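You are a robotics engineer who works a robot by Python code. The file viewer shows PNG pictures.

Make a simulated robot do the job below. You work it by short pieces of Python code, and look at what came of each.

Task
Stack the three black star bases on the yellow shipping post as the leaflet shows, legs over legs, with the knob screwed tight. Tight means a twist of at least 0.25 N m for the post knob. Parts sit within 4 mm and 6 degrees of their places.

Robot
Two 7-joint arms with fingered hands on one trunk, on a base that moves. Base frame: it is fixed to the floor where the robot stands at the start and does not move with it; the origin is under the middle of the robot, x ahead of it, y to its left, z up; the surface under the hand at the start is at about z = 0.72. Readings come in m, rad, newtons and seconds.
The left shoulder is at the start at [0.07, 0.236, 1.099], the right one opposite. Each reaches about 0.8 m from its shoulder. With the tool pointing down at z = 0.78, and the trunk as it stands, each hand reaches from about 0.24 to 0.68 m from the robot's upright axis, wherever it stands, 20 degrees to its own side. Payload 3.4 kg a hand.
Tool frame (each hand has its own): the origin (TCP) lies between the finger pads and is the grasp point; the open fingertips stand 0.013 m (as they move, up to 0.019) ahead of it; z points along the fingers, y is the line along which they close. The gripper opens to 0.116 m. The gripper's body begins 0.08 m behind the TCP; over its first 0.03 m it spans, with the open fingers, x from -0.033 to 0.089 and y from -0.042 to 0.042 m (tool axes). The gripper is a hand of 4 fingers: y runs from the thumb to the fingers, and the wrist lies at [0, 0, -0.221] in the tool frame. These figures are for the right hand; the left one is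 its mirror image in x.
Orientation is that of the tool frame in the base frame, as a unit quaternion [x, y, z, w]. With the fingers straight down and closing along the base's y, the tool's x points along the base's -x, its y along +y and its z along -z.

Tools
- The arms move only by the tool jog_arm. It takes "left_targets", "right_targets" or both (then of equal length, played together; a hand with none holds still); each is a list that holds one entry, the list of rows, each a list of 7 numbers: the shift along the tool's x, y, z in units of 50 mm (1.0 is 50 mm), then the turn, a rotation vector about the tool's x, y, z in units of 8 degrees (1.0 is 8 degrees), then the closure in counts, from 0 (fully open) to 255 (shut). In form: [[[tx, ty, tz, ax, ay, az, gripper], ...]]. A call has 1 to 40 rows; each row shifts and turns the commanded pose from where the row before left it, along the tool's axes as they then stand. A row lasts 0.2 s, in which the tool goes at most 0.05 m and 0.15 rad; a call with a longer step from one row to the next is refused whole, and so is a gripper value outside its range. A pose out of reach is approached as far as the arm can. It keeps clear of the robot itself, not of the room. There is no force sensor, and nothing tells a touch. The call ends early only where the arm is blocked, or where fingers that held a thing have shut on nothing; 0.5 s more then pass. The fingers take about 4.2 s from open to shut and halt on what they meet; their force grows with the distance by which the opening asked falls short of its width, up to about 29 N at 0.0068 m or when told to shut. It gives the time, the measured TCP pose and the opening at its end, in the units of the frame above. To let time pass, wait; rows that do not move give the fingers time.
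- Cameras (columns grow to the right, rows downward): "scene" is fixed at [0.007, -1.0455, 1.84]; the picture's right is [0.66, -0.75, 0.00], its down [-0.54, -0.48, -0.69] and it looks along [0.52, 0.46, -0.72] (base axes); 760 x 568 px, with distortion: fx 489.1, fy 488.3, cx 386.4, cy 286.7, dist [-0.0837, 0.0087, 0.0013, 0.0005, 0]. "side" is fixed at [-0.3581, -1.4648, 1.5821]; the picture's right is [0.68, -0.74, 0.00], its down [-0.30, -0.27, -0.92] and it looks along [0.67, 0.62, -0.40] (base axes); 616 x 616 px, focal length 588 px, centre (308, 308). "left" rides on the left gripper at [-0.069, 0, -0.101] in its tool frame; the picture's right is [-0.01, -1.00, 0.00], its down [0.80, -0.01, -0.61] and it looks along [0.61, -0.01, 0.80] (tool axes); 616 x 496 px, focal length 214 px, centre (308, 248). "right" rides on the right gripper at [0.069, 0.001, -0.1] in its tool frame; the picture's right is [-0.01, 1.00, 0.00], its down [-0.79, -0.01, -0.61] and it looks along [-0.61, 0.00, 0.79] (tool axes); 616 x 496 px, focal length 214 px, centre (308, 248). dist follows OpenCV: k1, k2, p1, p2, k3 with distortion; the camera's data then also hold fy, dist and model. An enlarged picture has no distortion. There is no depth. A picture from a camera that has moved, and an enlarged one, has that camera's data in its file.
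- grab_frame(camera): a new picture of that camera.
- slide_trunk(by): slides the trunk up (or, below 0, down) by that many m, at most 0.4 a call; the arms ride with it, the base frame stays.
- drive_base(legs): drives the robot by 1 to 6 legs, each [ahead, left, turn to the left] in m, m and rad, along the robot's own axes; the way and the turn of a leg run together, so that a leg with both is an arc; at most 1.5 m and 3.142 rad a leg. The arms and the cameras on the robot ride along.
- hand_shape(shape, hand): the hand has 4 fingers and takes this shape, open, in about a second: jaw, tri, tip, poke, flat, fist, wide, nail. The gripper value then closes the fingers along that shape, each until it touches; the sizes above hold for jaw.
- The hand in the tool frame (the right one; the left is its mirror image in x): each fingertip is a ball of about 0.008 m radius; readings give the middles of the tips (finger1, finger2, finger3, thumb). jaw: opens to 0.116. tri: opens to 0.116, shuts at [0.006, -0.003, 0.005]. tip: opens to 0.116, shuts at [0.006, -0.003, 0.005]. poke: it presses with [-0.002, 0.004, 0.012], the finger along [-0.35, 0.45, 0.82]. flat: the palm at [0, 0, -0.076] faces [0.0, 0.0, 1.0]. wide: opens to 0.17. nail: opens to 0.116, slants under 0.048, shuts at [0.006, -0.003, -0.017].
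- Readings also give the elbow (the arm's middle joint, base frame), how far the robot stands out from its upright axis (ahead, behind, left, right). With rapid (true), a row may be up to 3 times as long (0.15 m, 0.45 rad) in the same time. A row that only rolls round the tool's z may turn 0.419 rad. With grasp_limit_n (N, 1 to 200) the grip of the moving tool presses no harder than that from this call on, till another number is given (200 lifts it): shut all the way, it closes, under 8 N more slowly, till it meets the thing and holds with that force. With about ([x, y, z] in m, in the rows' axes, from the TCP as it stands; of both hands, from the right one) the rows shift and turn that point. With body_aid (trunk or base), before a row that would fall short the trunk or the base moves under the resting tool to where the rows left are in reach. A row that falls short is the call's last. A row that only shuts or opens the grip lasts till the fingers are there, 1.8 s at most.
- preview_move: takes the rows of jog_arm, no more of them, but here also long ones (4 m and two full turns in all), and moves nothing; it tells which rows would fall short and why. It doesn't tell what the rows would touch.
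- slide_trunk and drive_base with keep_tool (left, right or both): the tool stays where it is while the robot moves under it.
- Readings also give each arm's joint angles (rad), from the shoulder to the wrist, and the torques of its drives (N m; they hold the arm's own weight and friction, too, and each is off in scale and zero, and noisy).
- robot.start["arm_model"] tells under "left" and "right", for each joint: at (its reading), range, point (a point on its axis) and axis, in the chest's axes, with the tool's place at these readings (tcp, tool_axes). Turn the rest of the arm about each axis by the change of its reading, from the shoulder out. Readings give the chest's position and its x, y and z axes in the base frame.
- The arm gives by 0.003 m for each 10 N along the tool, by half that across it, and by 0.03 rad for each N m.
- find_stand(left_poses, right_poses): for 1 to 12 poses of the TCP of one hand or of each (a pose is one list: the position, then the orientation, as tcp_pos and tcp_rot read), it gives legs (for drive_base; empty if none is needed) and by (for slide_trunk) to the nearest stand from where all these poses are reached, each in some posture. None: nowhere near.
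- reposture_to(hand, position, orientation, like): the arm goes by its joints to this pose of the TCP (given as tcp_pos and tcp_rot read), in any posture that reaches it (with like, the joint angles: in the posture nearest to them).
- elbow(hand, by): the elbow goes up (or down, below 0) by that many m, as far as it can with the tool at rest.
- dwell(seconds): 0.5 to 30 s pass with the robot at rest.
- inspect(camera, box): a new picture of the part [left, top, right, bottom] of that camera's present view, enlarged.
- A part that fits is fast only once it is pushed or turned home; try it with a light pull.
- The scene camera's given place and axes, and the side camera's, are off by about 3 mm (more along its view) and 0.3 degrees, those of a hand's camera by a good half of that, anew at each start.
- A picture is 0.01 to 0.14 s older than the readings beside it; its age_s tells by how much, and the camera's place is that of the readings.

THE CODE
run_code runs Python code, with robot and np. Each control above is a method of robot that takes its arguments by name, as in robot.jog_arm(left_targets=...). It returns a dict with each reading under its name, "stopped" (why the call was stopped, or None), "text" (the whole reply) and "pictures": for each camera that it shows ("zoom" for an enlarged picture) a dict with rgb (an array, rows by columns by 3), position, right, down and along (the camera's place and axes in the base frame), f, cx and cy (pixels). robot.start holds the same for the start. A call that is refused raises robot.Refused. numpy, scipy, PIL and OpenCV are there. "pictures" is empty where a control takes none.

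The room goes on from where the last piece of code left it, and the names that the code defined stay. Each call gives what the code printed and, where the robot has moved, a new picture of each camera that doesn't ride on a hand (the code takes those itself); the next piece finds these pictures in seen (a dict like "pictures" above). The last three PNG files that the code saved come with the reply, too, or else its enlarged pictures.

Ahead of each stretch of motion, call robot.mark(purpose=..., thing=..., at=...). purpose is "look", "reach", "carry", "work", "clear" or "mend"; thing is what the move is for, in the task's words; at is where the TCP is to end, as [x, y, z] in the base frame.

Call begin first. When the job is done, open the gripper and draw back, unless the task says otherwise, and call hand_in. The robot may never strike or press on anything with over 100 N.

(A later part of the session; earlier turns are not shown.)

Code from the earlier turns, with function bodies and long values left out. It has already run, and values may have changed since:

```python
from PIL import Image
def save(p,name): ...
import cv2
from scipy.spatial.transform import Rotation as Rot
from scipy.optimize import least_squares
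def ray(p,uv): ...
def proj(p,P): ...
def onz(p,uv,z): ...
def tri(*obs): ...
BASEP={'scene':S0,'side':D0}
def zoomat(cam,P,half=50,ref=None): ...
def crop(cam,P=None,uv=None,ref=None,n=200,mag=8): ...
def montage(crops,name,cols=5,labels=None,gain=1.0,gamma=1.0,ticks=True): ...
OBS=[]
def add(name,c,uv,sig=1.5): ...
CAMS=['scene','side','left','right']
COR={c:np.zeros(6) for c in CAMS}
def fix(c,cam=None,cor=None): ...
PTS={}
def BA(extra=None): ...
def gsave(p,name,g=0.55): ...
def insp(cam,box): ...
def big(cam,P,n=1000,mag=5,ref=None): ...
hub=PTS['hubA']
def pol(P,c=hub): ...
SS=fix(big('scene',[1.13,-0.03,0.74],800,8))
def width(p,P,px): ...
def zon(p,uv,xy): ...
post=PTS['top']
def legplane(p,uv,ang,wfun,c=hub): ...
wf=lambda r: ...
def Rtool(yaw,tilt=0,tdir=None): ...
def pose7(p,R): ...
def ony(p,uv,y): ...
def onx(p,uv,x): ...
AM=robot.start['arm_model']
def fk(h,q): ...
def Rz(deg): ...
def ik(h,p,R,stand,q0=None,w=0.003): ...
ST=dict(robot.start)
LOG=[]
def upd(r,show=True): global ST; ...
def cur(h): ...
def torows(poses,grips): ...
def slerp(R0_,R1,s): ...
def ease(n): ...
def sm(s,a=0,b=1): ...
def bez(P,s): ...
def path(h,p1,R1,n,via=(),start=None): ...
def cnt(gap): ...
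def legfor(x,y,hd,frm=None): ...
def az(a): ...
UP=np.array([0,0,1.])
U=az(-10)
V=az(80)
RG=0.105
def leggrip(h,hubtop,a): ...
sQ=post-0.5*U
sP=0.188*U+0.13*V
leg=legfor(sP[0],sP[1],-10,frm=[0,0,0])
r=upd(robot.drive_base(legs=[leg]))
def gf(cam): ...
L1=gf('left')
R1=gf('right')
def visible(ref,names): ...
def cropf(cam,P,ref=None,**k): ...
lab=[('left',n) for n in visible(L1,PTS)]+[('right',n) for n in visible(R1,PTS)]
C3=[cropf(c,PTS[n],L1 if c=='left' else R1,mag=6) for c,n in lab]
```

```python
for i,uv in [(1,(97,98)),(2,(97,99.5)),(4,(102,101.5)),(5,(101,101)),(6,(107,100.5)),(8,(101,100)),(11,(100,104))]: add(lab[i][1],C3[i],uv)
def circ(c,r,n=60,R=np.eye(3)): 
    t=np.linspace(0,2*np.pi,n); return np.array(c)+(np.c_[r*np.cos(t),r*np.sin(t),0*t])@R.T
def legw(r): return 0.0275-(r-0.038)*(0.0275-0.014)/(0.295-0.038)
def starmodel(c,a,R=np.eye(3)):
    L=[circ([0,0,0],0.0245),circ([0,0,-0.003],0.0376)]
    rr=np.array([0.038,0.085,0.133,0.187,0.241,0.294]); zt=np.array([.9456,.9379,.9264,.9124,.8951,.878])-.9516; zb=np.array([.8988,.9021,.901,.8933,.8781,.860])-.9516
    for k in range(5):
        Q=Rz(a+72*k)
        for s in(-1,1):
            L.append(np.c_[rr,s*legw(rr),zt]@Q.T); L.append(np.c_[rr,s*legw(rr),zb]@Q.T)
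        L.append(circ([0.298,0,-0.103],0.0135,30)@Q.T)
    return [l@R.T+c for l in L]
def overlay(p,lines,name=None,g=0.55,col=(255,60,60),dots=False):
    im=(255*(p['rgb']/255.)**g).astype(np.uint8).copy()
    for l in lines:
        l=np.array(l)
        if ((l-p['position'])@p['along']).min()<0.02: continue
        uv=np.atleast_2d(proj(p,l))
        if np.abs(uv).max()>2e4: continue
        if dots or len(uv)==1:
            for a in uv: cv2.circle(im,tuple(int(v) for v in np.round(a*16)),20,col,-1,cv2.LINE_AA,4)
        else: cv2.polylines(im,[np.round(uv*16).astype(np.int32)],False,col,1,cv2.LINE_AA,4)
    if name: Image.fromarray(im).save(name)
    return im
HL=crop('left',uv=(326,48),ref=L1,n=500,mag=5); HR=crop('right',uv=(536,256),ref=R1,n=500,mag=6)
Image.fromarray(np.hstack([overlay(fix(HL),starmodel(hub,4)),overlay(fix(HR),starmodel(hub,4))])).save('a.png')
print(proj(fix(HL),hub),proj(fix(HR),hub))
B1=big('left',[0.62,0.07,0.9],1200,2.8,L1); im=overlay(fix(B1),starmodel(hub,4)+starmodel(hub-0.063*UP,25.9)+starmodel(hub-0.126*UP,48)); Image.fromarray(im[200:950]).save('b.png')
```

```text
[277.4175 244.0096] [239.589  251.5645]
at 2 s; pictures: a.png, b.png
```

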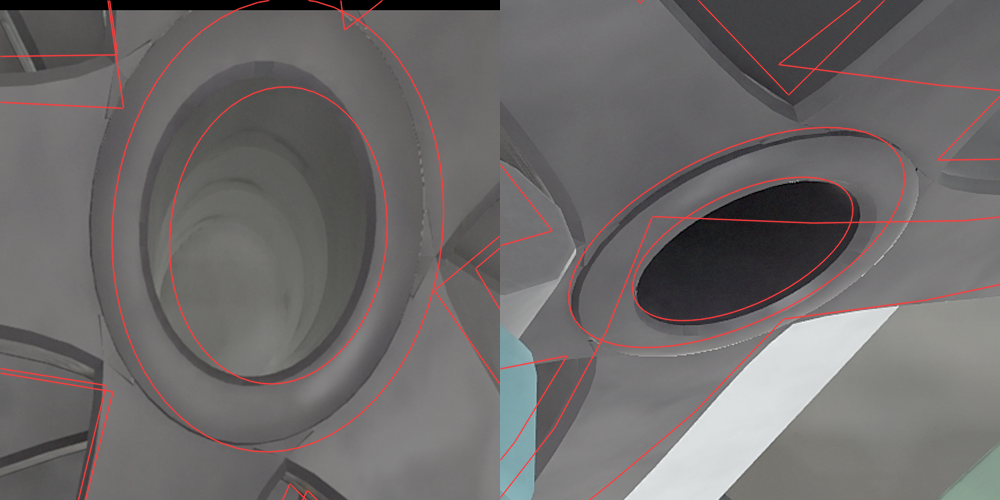

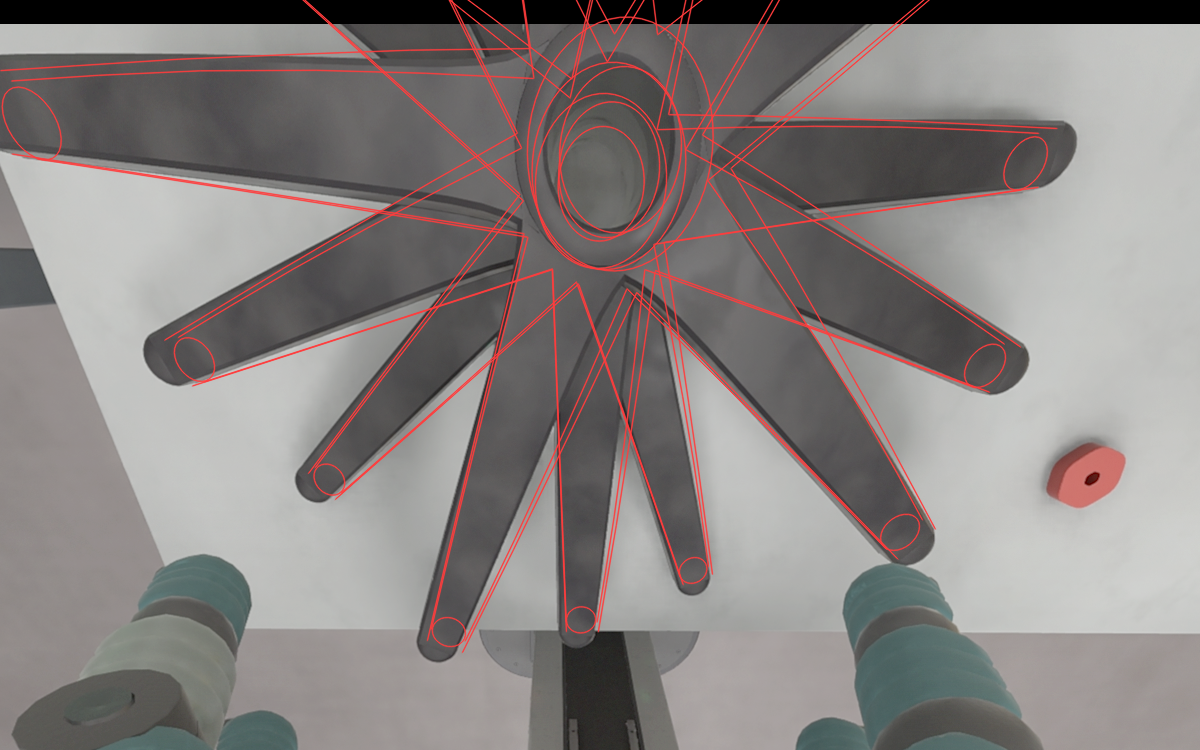

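```python
add('hubA',HL,(258,234),3); add('hubA',HR,(244.6,255),2.5)
c=cropf('scene',PTS['sp2']); add('sp2',c,proj(fix(c),onz(SS,(649,533),0.748)),2)
def BA(extra=None,quiet=False):
    names=sorted({o[0] for o in OBS if sum(p[0]==o[0] for p in OBS)>1})
    X0=[tri(*[(o[1],o[2]) for o in OBS if o[0]==n])[0] for n in names]
    views=sorted({(o[1]['cam'],)+tuple(np.round(o[1]['position'],4)) for o in OBS if o[1]['cam'] in('left','right')})
    nv=len(views)
    def res(x):
        cor={c:x[6*i:6*i+6] for i,c in enumerate(CAMS)}
        vc={v:x[24+6*i:30+6*i] for i,v in enumerate(views)}
        k=24+6*nv
        P={n:x[k+3*i:k+3+3*i] for i,n in enumerate(names)}
        r=[]
        for n,c,uv,s in OBS:
            if n not in P: continue
            e=cor[c['cam']].copy()
            if c['cam'] in('left','right'): e+=vc[(c['cam'],)+tuple(np.round(c['position'],4))]
            r+=list((proj(fix(c,cor=e),P[n])-uv)/s)
        for c in CAMS:
            kk=1 if c in('scene','side') else 0.6
            r+=list(cor[c]/(kk*np.array([.003,.003,.005,.0052,.0052,.0052])))
        for v in views: r+=list(vc[v]/np.array([.0008]*3+[.002]*3))
        cx,cy,cz,R,a=x[-5:]
        for i in range(5):
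            r+=list((P['pin%d'%(i+1)]-[cx+R*np.cos(a+i*2*np.pi/5),cy+R*np.sin(a+i*2*np.pi/5),cz])/0.0002)
        r+=list((P['top'][:2]-[cx,cy])/0.0002)
        r+=[(P['sp1'][2]-P['sp2'][2])/0.0002]
        return np.array(r)
    x0=np.r_[np.zeros(24+6*nv),np.ravel(X0),0.585,-0.748,0.745,0.3,1.7]
    s=least_squares(res,x0,x_scale=0.003)
    cov=np.linalg.inv(s.jac.T@s.jac); sd=np.sqrt(np.diag(cov))
    for i,c in enumerate(CAMS): COR[c]=s.x[6*i:6*i+6]; print(c,COR[c])
    for i,v in enumerate(views): print(v[0],np.array(v[1:]),s.x[24+6*i:30+6*i])
    k=24+6*nv
    for i,n in enumerate(names): PTS[n]=s.x[k+3*i:k+3+3*i]; print(n,PTS[n],sd[k+3*i:k+3+3*i])
    print('pent',s.x[-5:],np.degrees(s.x[-1]),sd[-5:],'cost',2*s.cost,len(s.fun)-len(x0))
    return s
s=BA(); hub=PTS['hubA']; post=PTS['top']
im=overlay(fix(B1),starmodel(hub,4)+starmodel(hub-0.063*UP,25.9)+starmodel(hub-0.126*UP,48)); Image.fromarray(im[200:950]).save('b.png')
BD=big('side',hub-[0,0,.09],1100,5); im=overlay(fix(BD),starmodel(hub,4)); Image.fromarray(im[300:950]).save('a.png')
for h,p in(('left',L1),('right',R1)):
    P,R=cur(h); print(h,R.T@(p['position']-P),R.T@p['along'],R.T@p['right'])
```

```text
scene [ 0.001  -0.0012  0.      0.0012  0.0056  0.0006]
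side [-0.0013  0.0014 -0.0022 -0.0001 -0.0038 -0.0008]
left [ 0.001  -0.0001 -0.001   0.0005  0.0019 -0.0007]
right [ 0.001  -0.0002  0.0001  0.0011  0.0008 -0.0002]
left [0.4739 0.0746 1.2804] [ 0.     -0.0001 -0.      0.0004  0.0002 -0.0004]
left [0.6865 0.0845 1.2812] [ 0.0002  0.0001 -0.     -0.0002  0.0005  0.0001]
right [ 0.2903 -0.3111  1.2126] [ 0.0001 -0.      0.0001 -0.0002  0.0006  0.001 ]
right [ 0.4363 -0.2607  1.2119] [ 0.0001  0.     -0.0001  0.0007 -0.0002 -0.0011]
hubA [0.7188 0.0551 0.9496] [0.0019 0.0017 0.0021]
knob [ 0.4609 -0.3502  0.7449] [0.0015 0.0014 0.0021]
pin1 [ 0.5485 -0.4501  0.746 ] [0.0016 0.0014 0.0021]
pin2 [ 0.2974 -0.6944  0.7459] [0.0015 0.0015 0.0021]
pin3 [ 0.4522 -1.0087  0.7459] [0.0016 0.002  0.0021]
pin4 [ 0.799  -0.9586  0.7459] [0.0019 0.0021 0.0021]
pin5 [ 0.8585 -0.6132  0.7459] [0.0019 0.0017 0.0021]
sp1 [ 1.1354 -0.0216  0.7481] [0.0031 0.0024 0.0025]
sp2 [ 1.1327 -0.1932  0.7481] [0.0031 0.002  0.0025]
top [ 0.5911 -0.745   1.0502] [0.0016 0.0016 0.0018]
washer [1.1446 0.0887 0.7373] [0.0044 0.0041 0.0035]
pent [ 0.5911 -0.745   0.7459  0.298   1.7143] 98.22331313100418 [0.0016 0.0017 0.0021 0.0007 0.0016] cost 12.12923292241138 60
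left [-0.0704  0.0011 -0.0999] [ 0.6062 -0.0071  0.7953] [-0.0111 -0.9999 -0.0004]
right [ 0.0691  0.0012 -0.1006] [-0.6077 -0.0067  0.7942] [-0.0108  0.9999  0.0001]
at 2 s; pictures: b.png, a.png
```

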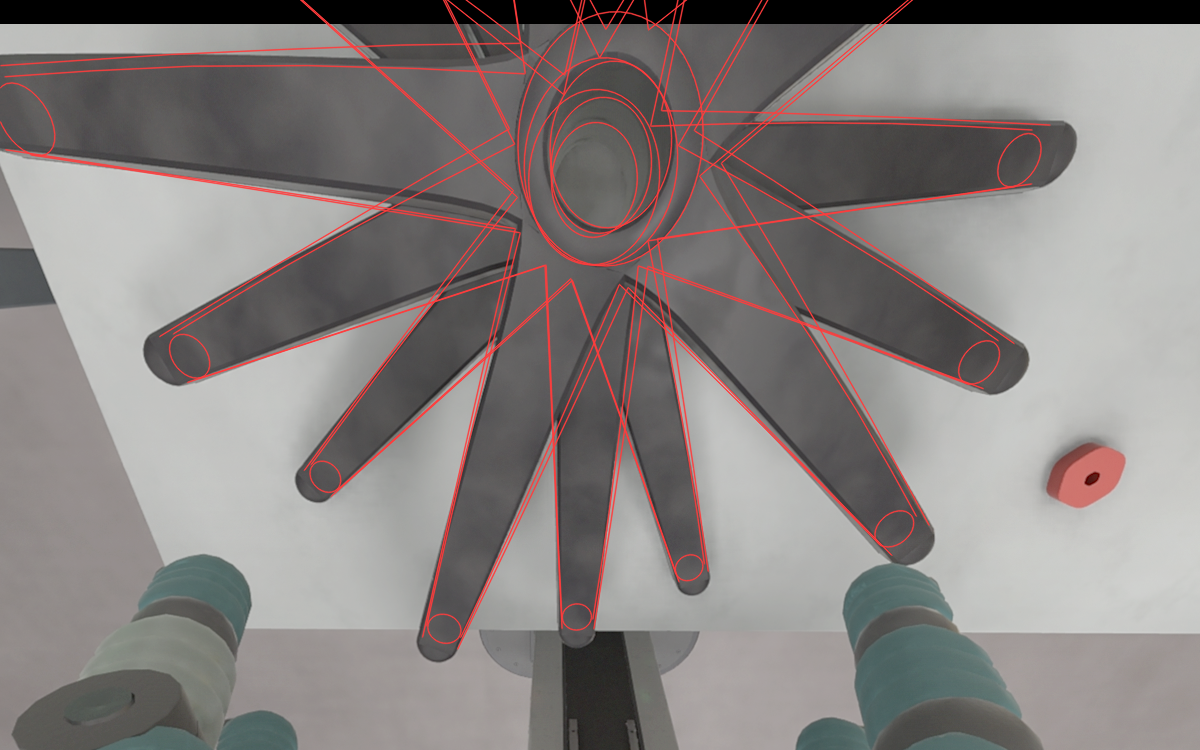

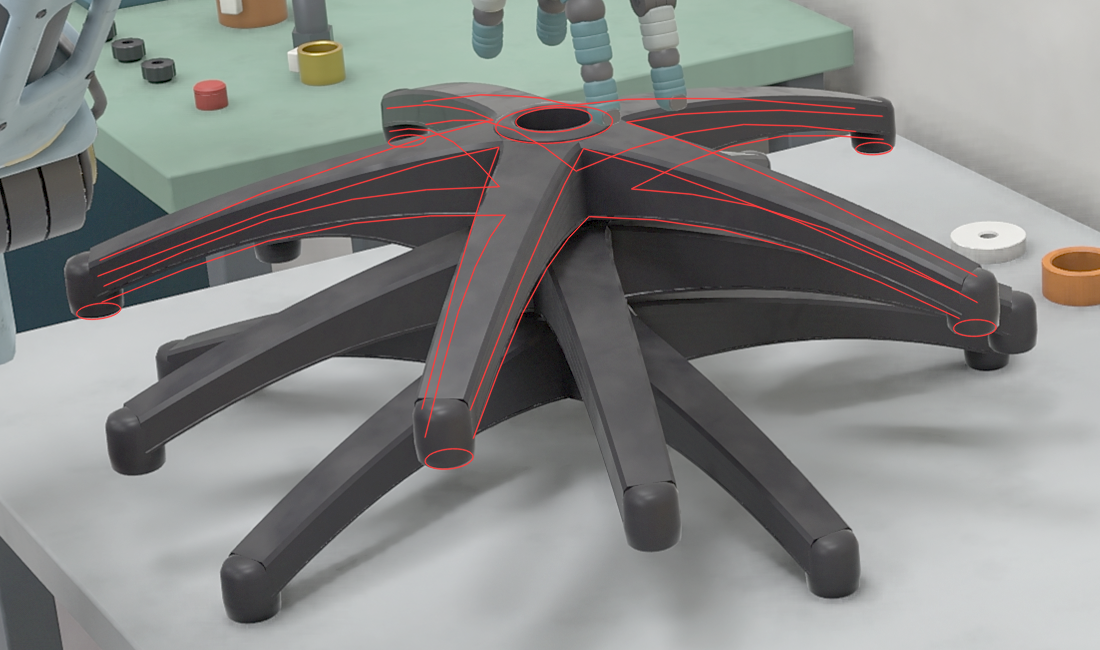

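```python
hub=np.array([0.7188,0.0551,0.9505]); aA=147.8
def fl(p): return [round(float(v),4) for v in p]
def jog(left=None,right=None,gl=None,gr=None,show=True,**k):
    a={}
    if left is not None: a['left_targets']=[torows(left,gl)]
    if right is not None: a['right_targets']=[torows(right,gr)]
    return upd(robot.jog_arm(**a,**k),show)
def prev(left=None,right=None,gl=0,gr=0):
    a={}
    if left is not None: a['left_targets']=[torows(left,gl)]
    if right is not None: a['right_targets']=[torows(right,gr)]
    r=robot.preview_move(**a); print(r['text']); return r
GL=leggrip('left',hub,aA-72); GR=leggrip('right',hub,aA+72)
pl=path('left',GL[0]-0.11*GL[1][:,2],GL[1],17)
r=prev(left=pl); print({k:v for k,v in r.items() if k!='text'})
```

```text
every row is in reach
left fingertips at the last pose, as now bent (base frame): [[0.69, 0.21, 1.02], [0.681, 0.174, 1.026], [0.809, 0.142, 1.026], [0.818, 0.178, 1.02]]
{'stopped': None, 'every row is in reach': '', 'left fingertips at the last pose, as now bent (base frame)': [[0.69, 0.21, 1.02], [0.681, 0.174, 1.026], [0.809, 0.142, 1.026], [0.818, 0.178, 1.02]], 'pictures': {}}
at 2 s; pictures: scene, side
```

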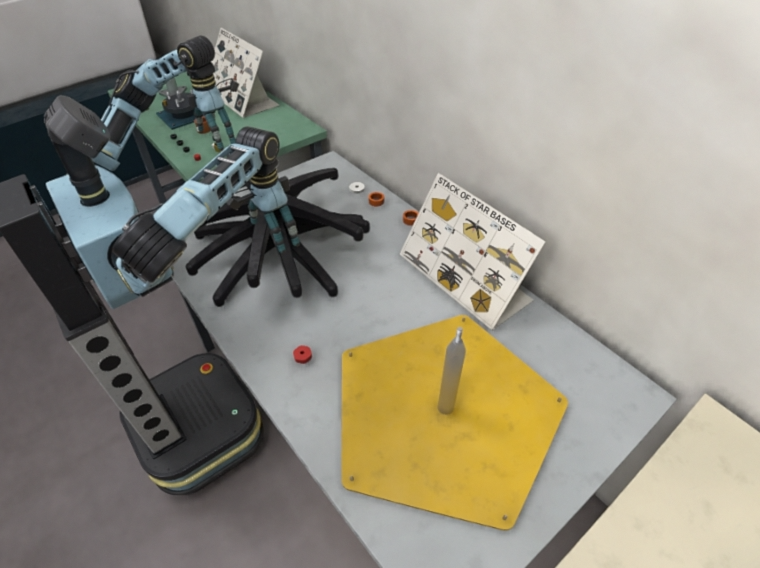

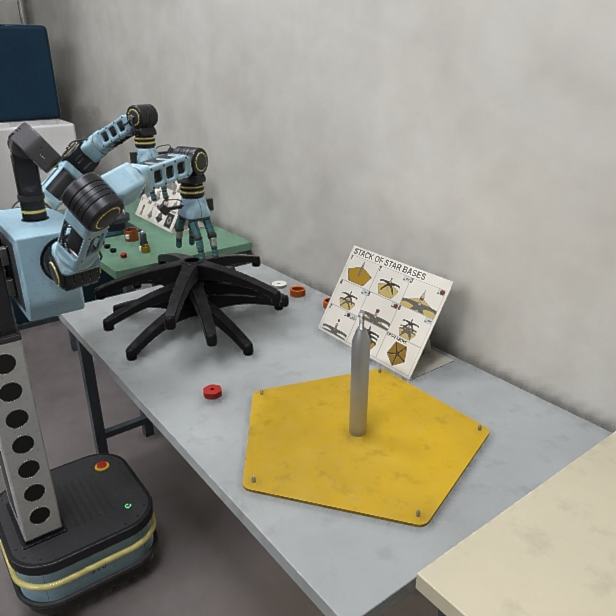

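```python
robot.mark(purpose='reach',thing='first black star base',at=fl(GL[0]))
jog(left=pl,gl=np.linspace(4,cnt(0.085),17),show=False)
pr=GR[0]-0.13*GR[1][:,2]
def stand(): 
    c=ST['chest position']; return (c[0],c[1],np.degrees(ST['robot x, y, heading'][2]),c[2])
q,e,pts=ik('right',pr,GR[1],stand(),q0=[2.1,0.5,-1.72,1.73,-1.13,1.45,1.9]); print(q,e)
robot.mark(purpose='reach',thing='first black star base',at=fl(GR[0]))
try:
    r=upd(robot.reposture_to(hand='right',position=fl(pr),orientation=pose7(pr,GR[1])[3:],like=fl(q)))
except robot.Refused as ex: print('refused',ex); upd(ST)
```

```text
[ 2.1457  0.54   -1.6962  1.7921 -1.1133  1.4731  1.9302] 5.9394891504129585e-06
t 10.2 stopped None base [0.206, 0.0975, -0.185] chest [0.2112, 0.0965, 1.0991]
  left [0.75   0.1764 1.0285] x [-0.2441 -0.9539  0.1745] z [-0.0426 -0.1693 -0.9847] gap 0.0836 
     q [2.169, 0.668, -1.981, 1.433, -0.974, 1.52, 0.611] tq [11.48, -2.34, 4.33, -2.29, 0.14, -0.12, 0.07] elb [0.539, 0.425, 1.2183]
  right [ 0.6213 -0.0263  1.0481] x [-0.7559 -0.6318 -0.1713] z [ 0.1319  0.1093 -0.9852] gap 0.1159 
     q [2.129, 0.548, -1.67, 1.799, -1.131, 1.492, 1.944] tq [12.7, 0.15, 5.87, -1.26, -0.16, -0.21, -0.03] elb [0.4227, -0.302, 1.2294]
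at 10 s; pictures: scene, side
```

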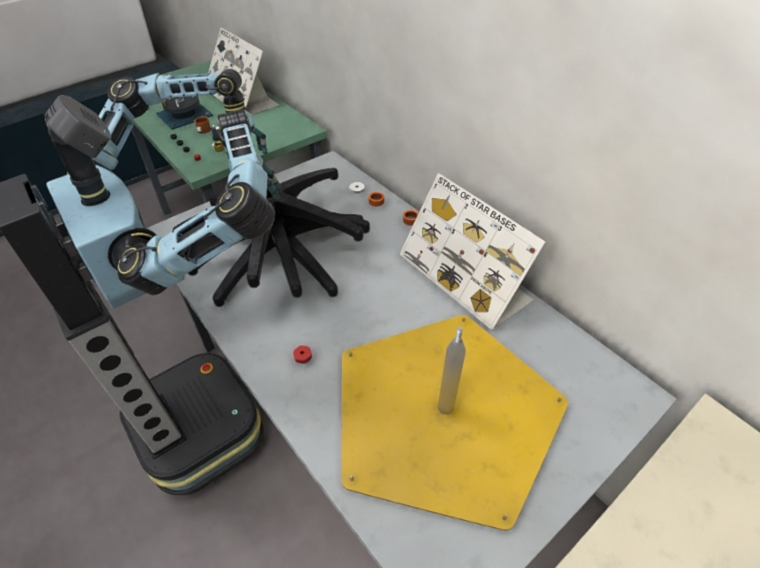

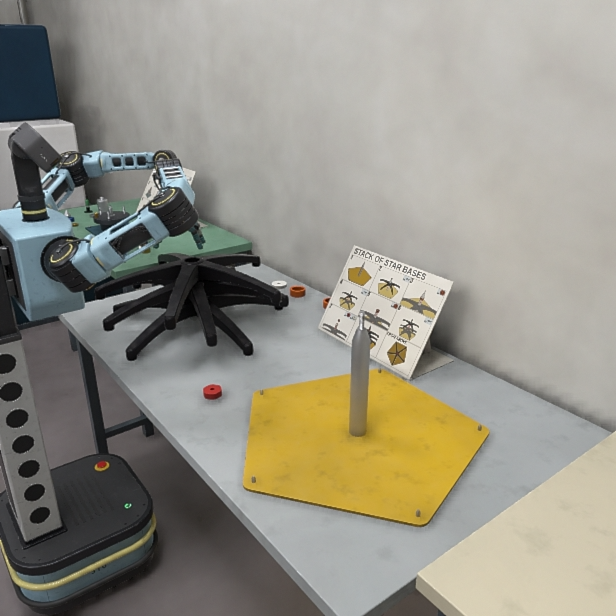

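```python
def full(cam,mag=1.5):
    ref=gf(cam); o,d=ray(ref,(308,248)); q=big(cam,o+d,int(616*mag),mag,ref); n=q['rgb'].shape[0]; k=int((n-496*mag)/2)
    q['rgb']=q['rgb'][k:k+int(400*mag)]; q['cy']-=k; return q,ref
FL,L2=full('left',2);FR,R2=full('right',2)
overlay(fix(FL),starmodel(hub,aA),'a.png');overlay(fix(FR),starmodel(hub,aA),'b.png')
lab=[('left',n) for n in visible(L2,PTS)]+[('right',n) for n in visible(R2,PTS)]
C3=[cropf(c,PTS[n],L2 if c=='left' else R2,mag=6 if n!='hubA' else 3) for c,n in lab]; montage(C3,'c.png',labels=[f'{i} {c} {n}' for i,(c,n) in enumerate(lab)],gamma=.7)
```

```text
at 10 s; pictures: a.png, b.png, c.png
```

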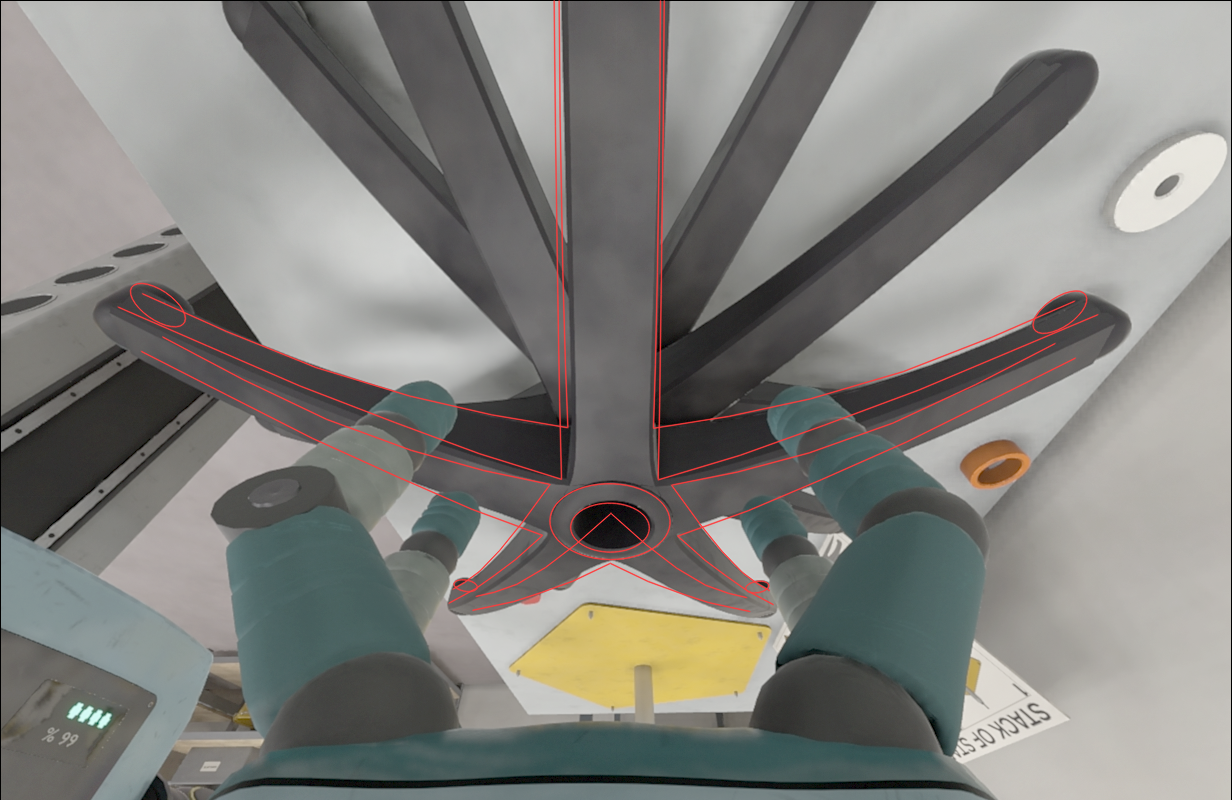

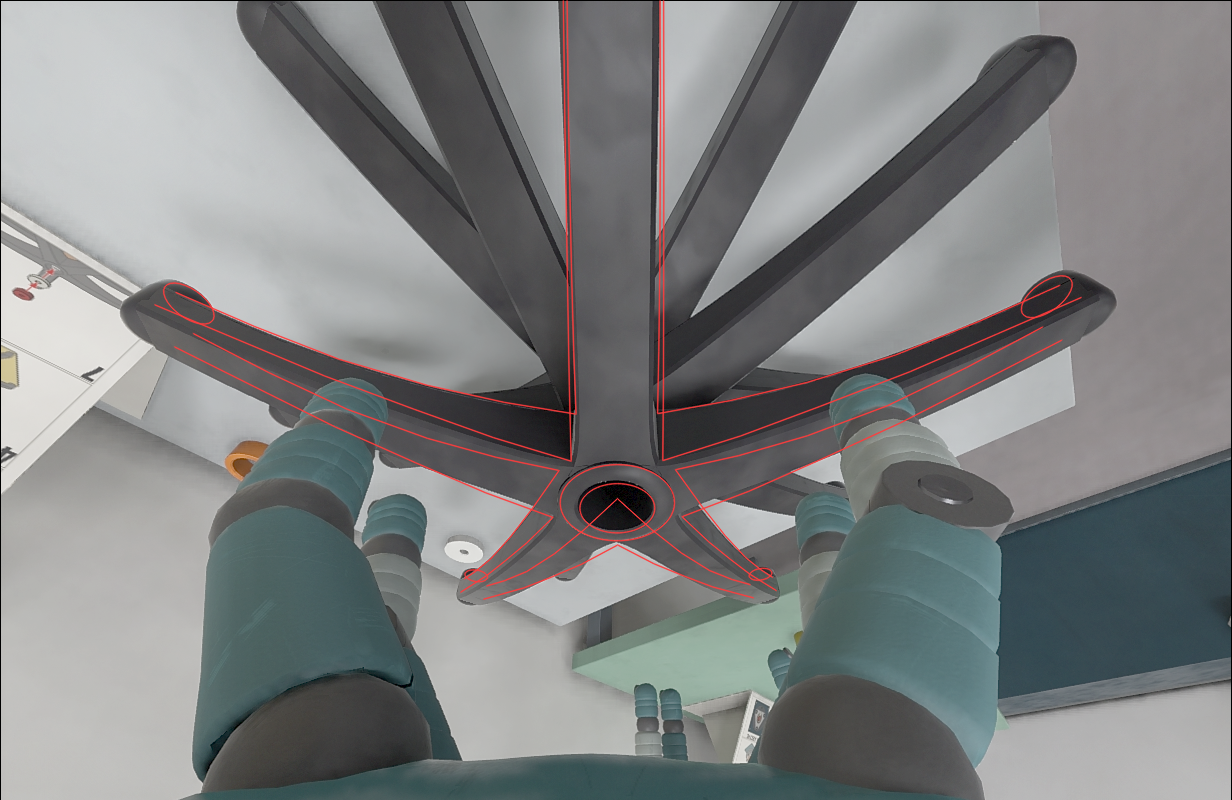

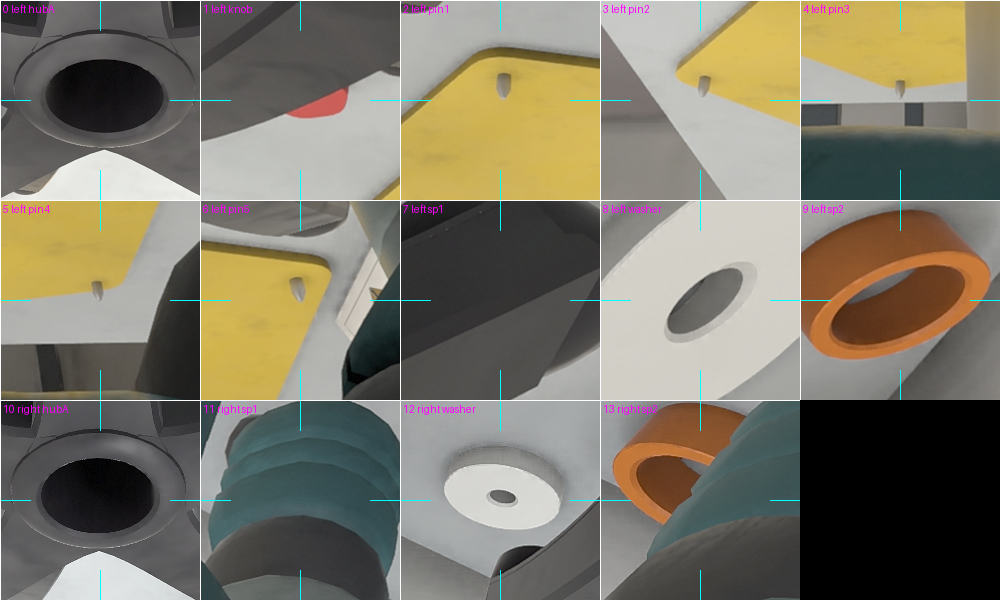

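```python
for i,uv in [(0,(105,103)),(2,(103.5,97)),(3,(102.5,96)),(4,(100.5,98)),(5,(99,101)),(6,(100,102)),(8,(110,102)),(9,(99,106)),(10,(98,102)),(12,(102,97.5))]: add(lab[i][1],C3[i],uv)
s=BA(); post=PTS['top']; hub=PTS['hubA'].copy(); print(hub)
hub[2]=0.9505
GL=leggrip('left',hub,aA-72); GR=leggrip('right',hub,aA+72)
n=9
jog(left=path('left',*GL,n),right=path('right',*GR,n),gl=np.linspace(cnt(0.085),cnt(0.066),n),gr=np.linspace(12,cnt(0.066),n))
FL,L2=full('left',2);FR,R2=full('right',2)
overlay(fix(FL),starmodel(hub,aA),'a.png');overlay(fix(FR),starmodel(hub,aA),'b.png')
```

```text
scene [ 0.0013 -0.0014 -0.0001  0.0013  0.0062  0.0017]
side [-0.0017  0.0011 -0.0023 -0.0002 -0.0028 -0.    ]
left [ 0.0015 -0.0008 -0.0035 -0.0004  0.0002 -0.0021]
right [ 0.001   0.0003  0.0007  0.0003 -0.0001  0.0001]
left [0.4739 0.0746 1.2804] [ 0.0001  0.     -0.      0.0003 -0.0001  0.0004]
left [0.6865 0.0845 1.2812] [ 0.0004  0.0001  0.     -0.0004  0.0003  0.0005]
left [0.7718 0.2579 1.116 ] [-0.0002 -0.0003 -0.0003  0.     -0.0001 -0.0018]
right [ 0.2903 -0.3111  1.2126] [0.0002 0.     0.0002 0.0001 0.0006 0.0013]
right [ 0.4363 -0.2607  1.2119] [ 0.0002  0.0003 -0.0001  0.001   0.     -0.0004]
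right [ 0.5562 -0.0808  1.135 ] [-0.0001 -0.0003 -0.0001 -0.001  -0.0006 -0.0008]
hubA [0.7205 0.0546 0.95  ] [0.0009 0.001  0.0015]
knob [ 0.462  -0.3504  0.7449] [0.001  0.0011 0.0017]
pin1 [ 0.5496 -0.4504  0.7458] [0.001  0.0012 0.0016]
pin2 [ 0.2981 -0.6944  0.7458] [0.0012 0.0014 0.0017]
pin3 [ 0.4525 -1.0091  0.7458] [0.0014 0.0019 0.0017]
pin4 [ 0.7994 -0.9594  0.7459] [0.0015 0.0019 0.0017]
pin5 [ 0.8594 -0.6141  0.7458] [0.0013 0.0015 0.0017]
sp1 [ 1.1371 -0.0225  0.748 ] [0.0019 0.0015 0.0018]
sp2 [ 1.1339 -0.1942  0.7481] [0.0018 0.0013 0.0018]
top [ 0.5918 -0.7455  1.0502] [0.0012 0.0015 0.0015]
washer [1.1484 0.0899 0.7355] [0.002  0.0012 0.0019]
pent [ 0.5918 -0.7455  0.7458  0.2981  1.7129] 98.14234402869022 [0.0012 0.0015 0.0017 0.0006 0.0013] cost 24.093495207165166 80
[0.7205 0.0546 0.95  ]
t 13.2 stopped None base [0.206, 0.0976, -0.185] chest [0.2114, 0.0967, 1.0991]
  left [0.7454 0.1587 0.9202] x [-0.2371 -0.9559  0.1733] z [-0.0432 -0.1678 -0.9849] gap 0.0658 
     q [2.002, 0.672, -2.037, 1.557, -1.094, 1.286, 0.682] tq [11.6, -1.73, 4.65, -2.28, 0.14, -0.06, 0.06] elb [0.5555, 0.4229, 1.1833]
  right [ 0.6386 -0.0137  0.9201] x [-0.7571 -0.6306 -0.1707] z [ 0.1328  0.1074 -0.9853] gap 0.0655 
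     q [1.927, 0.504, -1.822, 1.871, -1.372, 1.255, 2.021] tq [13.77, 0.87, 6.6, -0.48, -0.14, -0.17, 0.0] elb [0.4493, -0.2973, 1.1778]
at 13 s; pictures: scene, side, a.png, b.png
```

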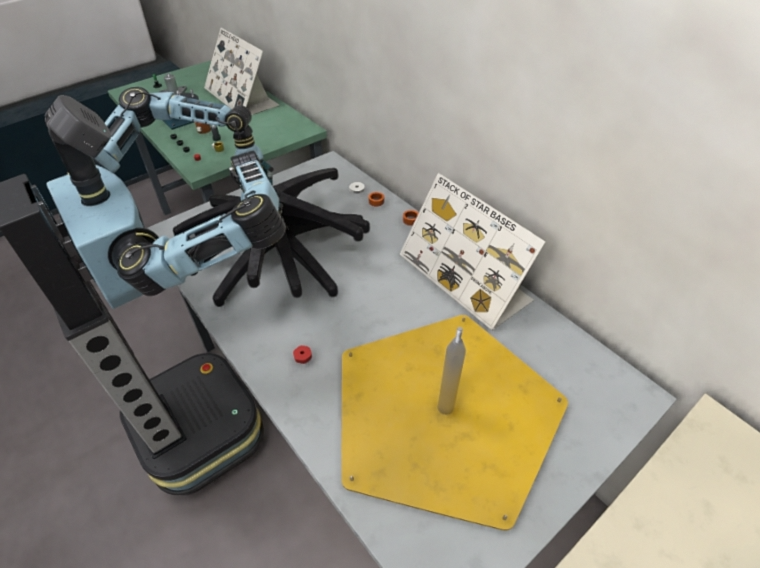

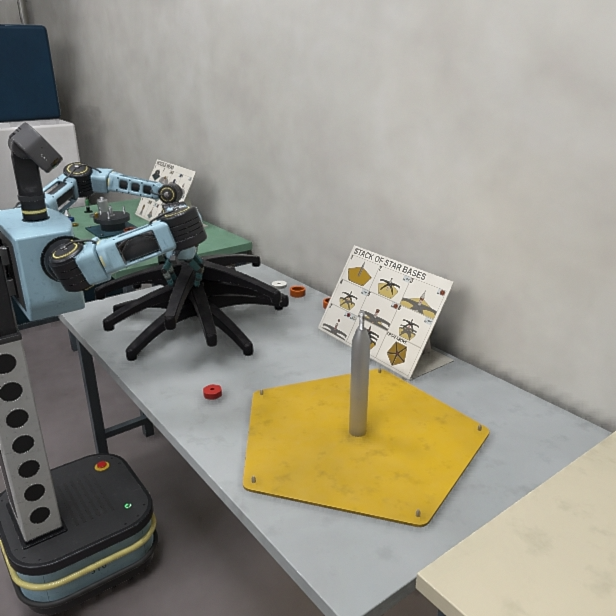

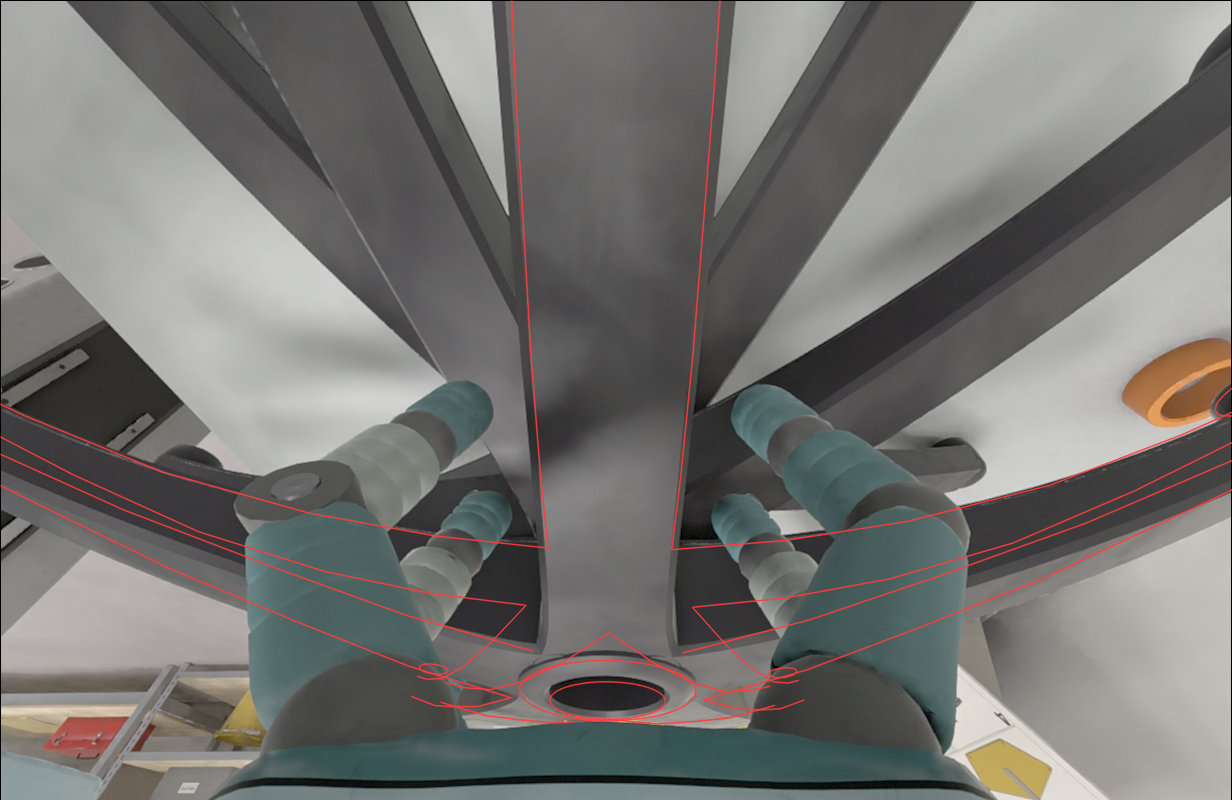

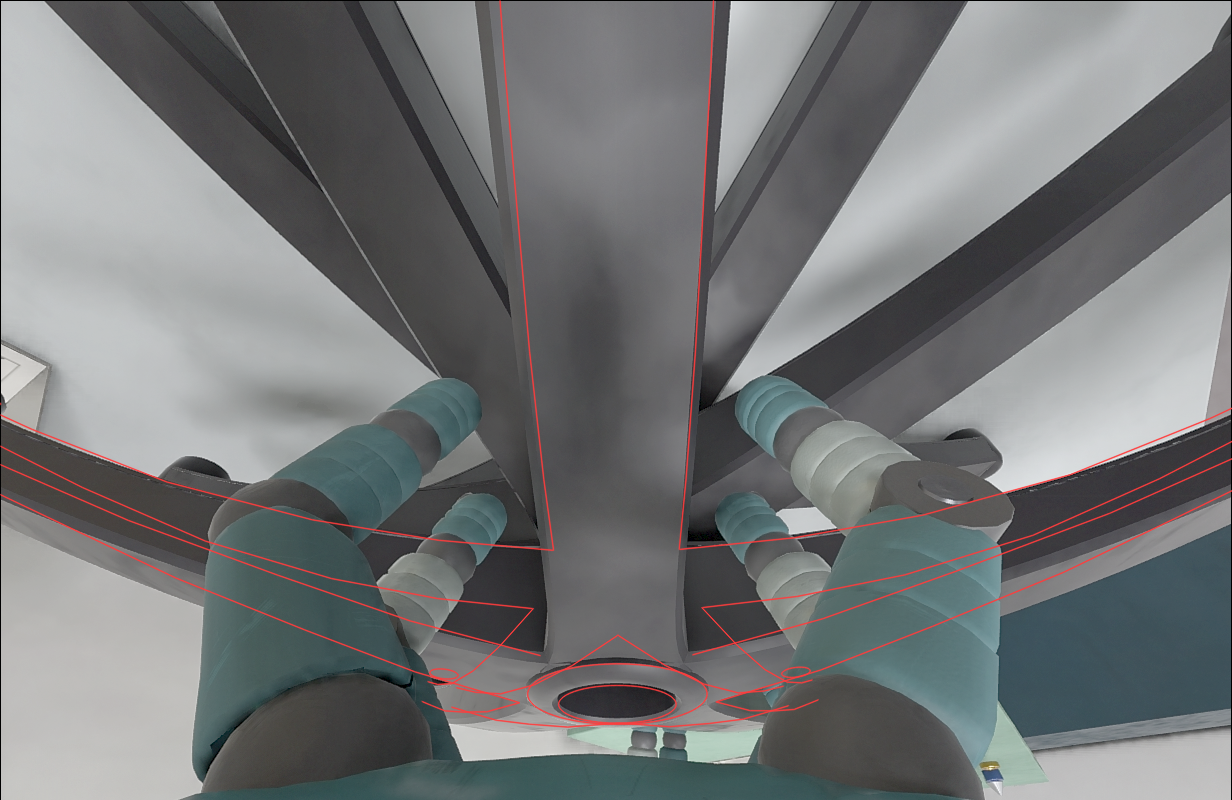

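```python
def grip(l=None,r=None,n=1,show=True,**k):
    a={}
    if l is not None: a['left_targets']=[[[0,0,0,0,0,0,float(l)]]*n]
    if r is not None: a['right_targets']=[[[0,0,0,0,0,0,float(r)]]*n]
    return upd(robot.jog_arm(**a,**k),show)
PRE={h:cur(h) for h in('left','right')}; FLpre,FRpre=FL,FR
grip(255,255)
print(ST['left_fingertips'],ST['right_fingertips'])
```

```text
t 15.6 stopped None base [0.206, 0.0976, -0.185] chest [0.2117, 0.0966, 1.0991]
  left [0.7456 0.1588 0.9198] x [-0.2381 -0.9555  0.1741] z [-0.049  -0.1672 -0.9847] gap 0.0373 
     q [2.0, 0.672, -2.037, 1.553, -1.093, 1.288, 0.681] tq [12.51, -2.73, 6.09, -1.99, 0.59, -0.33, 0.13] elb [0.5555, 0.4229, 1.1833]
  right [ 0.6386 -0.0138  0.9196] x [-0.7559 -0.6314 -0.1727] z [ 0.1306  0.1131 -0.985 ] gap 0.0379 
     q [1.925, 0.508, -1.822, 1.873, -1.372, 1.253, 2.018] tq [14.34, 0.63, 7.42, -0.9, -0.25, -0.48, 0.0] elb [0.451, -0.2978, 1.1792]
[[-0.0182, 0.0257, 0.0054], [0.0184, 0.0288, 0.0053], [0.019, -0.0275, 0.0043], [-0.0194, -0.0248, 0.0036]] [[0.0185, 0.0255, 0.0035], [-0.0188, 0.0288, 0.0037], [-0.0195, -0.0266, 0.004], [0.0193, -0.0242, 0.0049]]
at 16 s; pictures: scene, side
```

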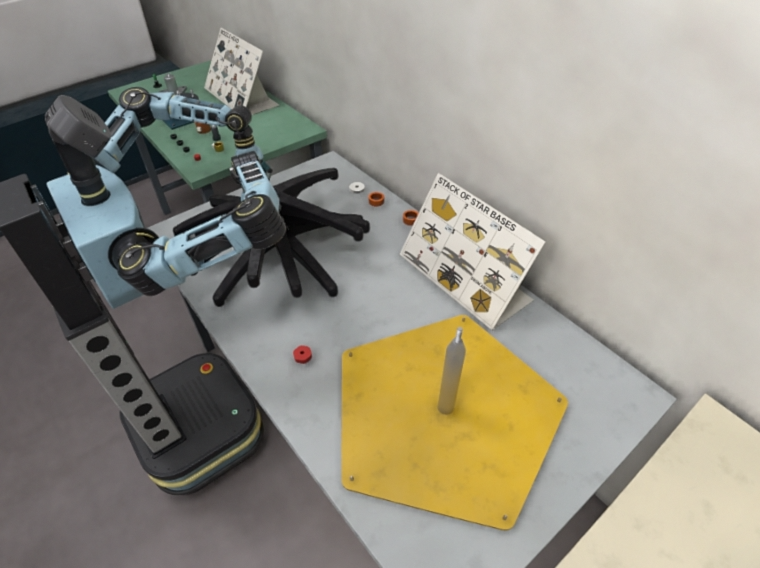

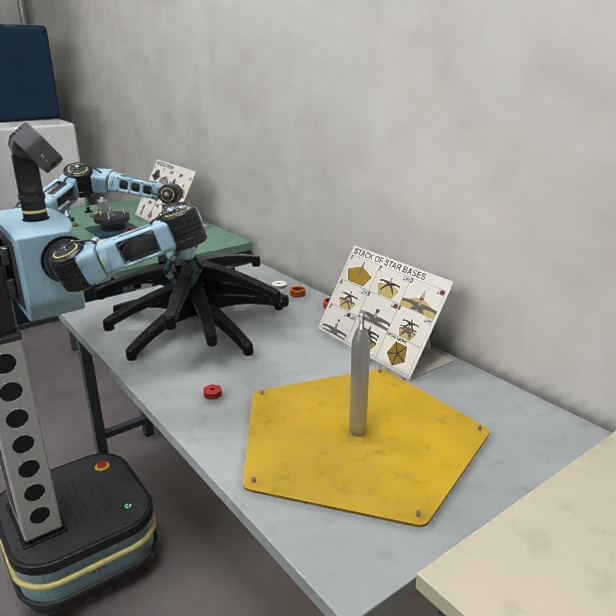

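```python
CMD={'left':GL,'right':GR}   # commanded poses
def rigid(c,d,yaw,n,ya=(0,1),rv=None,da=(0,1)):
    """both hands move as one body: point c shifts by d, turn by yaw (deg) about it"""
    out={'left':[],'right':[]}; d=np.array(d,float)
    rv=np.radians(yaw)*UP+(0 if rv is None else np.array(rv))
    for t in np.arange(n+1)/n:
        Q=Rot.from_rotvec(rv*sm(t,*ya)).as_matrix(); dd=np.r_[d[:2]*sm(t,*da),d[2]*sm(t)]
        for h in out: out[h].append((c+dd+Q@(CMD[h][0]-c),Q@CMD[h][1]))
    return out
def both(o,g=255,show=True):
    r=jog(left=o['left'],right=o['right'],gl=g,gr=g,show=show)
    for h in o: CMD[h]=o[h][-1]
    return r
FLg,_=full('left',2);FRg,_=full('right',2)
robot.mark(purpose='carry',thing='first black star base',at=fl(leggrip('right',np.r_[post[:2],0.834],242.1)[0]))
both(rigid(hub,[0,0,0.04],0,5))
FL,L2=full('left',2);FR,R2=full('right',2)
def blend(a,b):
    g=lambda p:(255*(p['rgb'].mean(2)/255.)**0.55).astype(np.uint8)
    return np.dstack([g(a),g(b),g(b)])
Image.fromarray(blend(FLg,FL)).save('a.png');Image.fromarray(blend(FRg,FR)).save('b.png')
BD=big('side',hub-[0,0,.05],1100,5); im=overlay(fix(BD),starmodel(hub+0.04*UP,aA)); Image.fromarray(im[250:900]).save('c.png')
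print(ST['left_fingertips'],ST['right_fingertips'])
```

```text
t 17.1 stopped None base [0.206, 0.0976, -0.185] chest [0.2132, 0.0963, 1.0986]
  left [0.7463 0.1578 0.9611] x [-0.2376 -0.9555  0.1747] z [-0.0546 -0.1665 -0.9845] gap 0.0373 
     q [2.054, 0.667, -1.995, 1.524, -1.051, 1.381, 0.677] tq [15.28, -2.13, 8.26, -2.41, 0.8, -0.6, 0.09] elb [0.5524, 0.4242, 1.2005]
  right [ 0.6383 -0.0138  0.9605] x [-0.7592 -0.6286 -0.1686] z [ 0.1239  0.1146 -0.9856] gap 0.0379 
     q [1.995, 0.508, -1.777, 1.843, -1.279, 1.321, 1.99] tq [17.28, 0.13, 9.69, -1.79, -0.38, -0.94, -0.01] elb [0.4434, -0.2951, 1.199]
[[-0.0182, 0.0257, 0.0054], [0.0184, 0.0288, 0.0053], [0.019, -0.0275, 0.0043], [-0.0194, -0.0248, 0.0036]] [[0.0185, 0.0255, 0.0035], [-0.0188, 0.0288, 0.0037], [-0.0195, -0.0266, 0.004], [0.0193, -0.0242, 0.0049]]
at 17 s; pictures: scene, side, a.png, b.png, c.png
```

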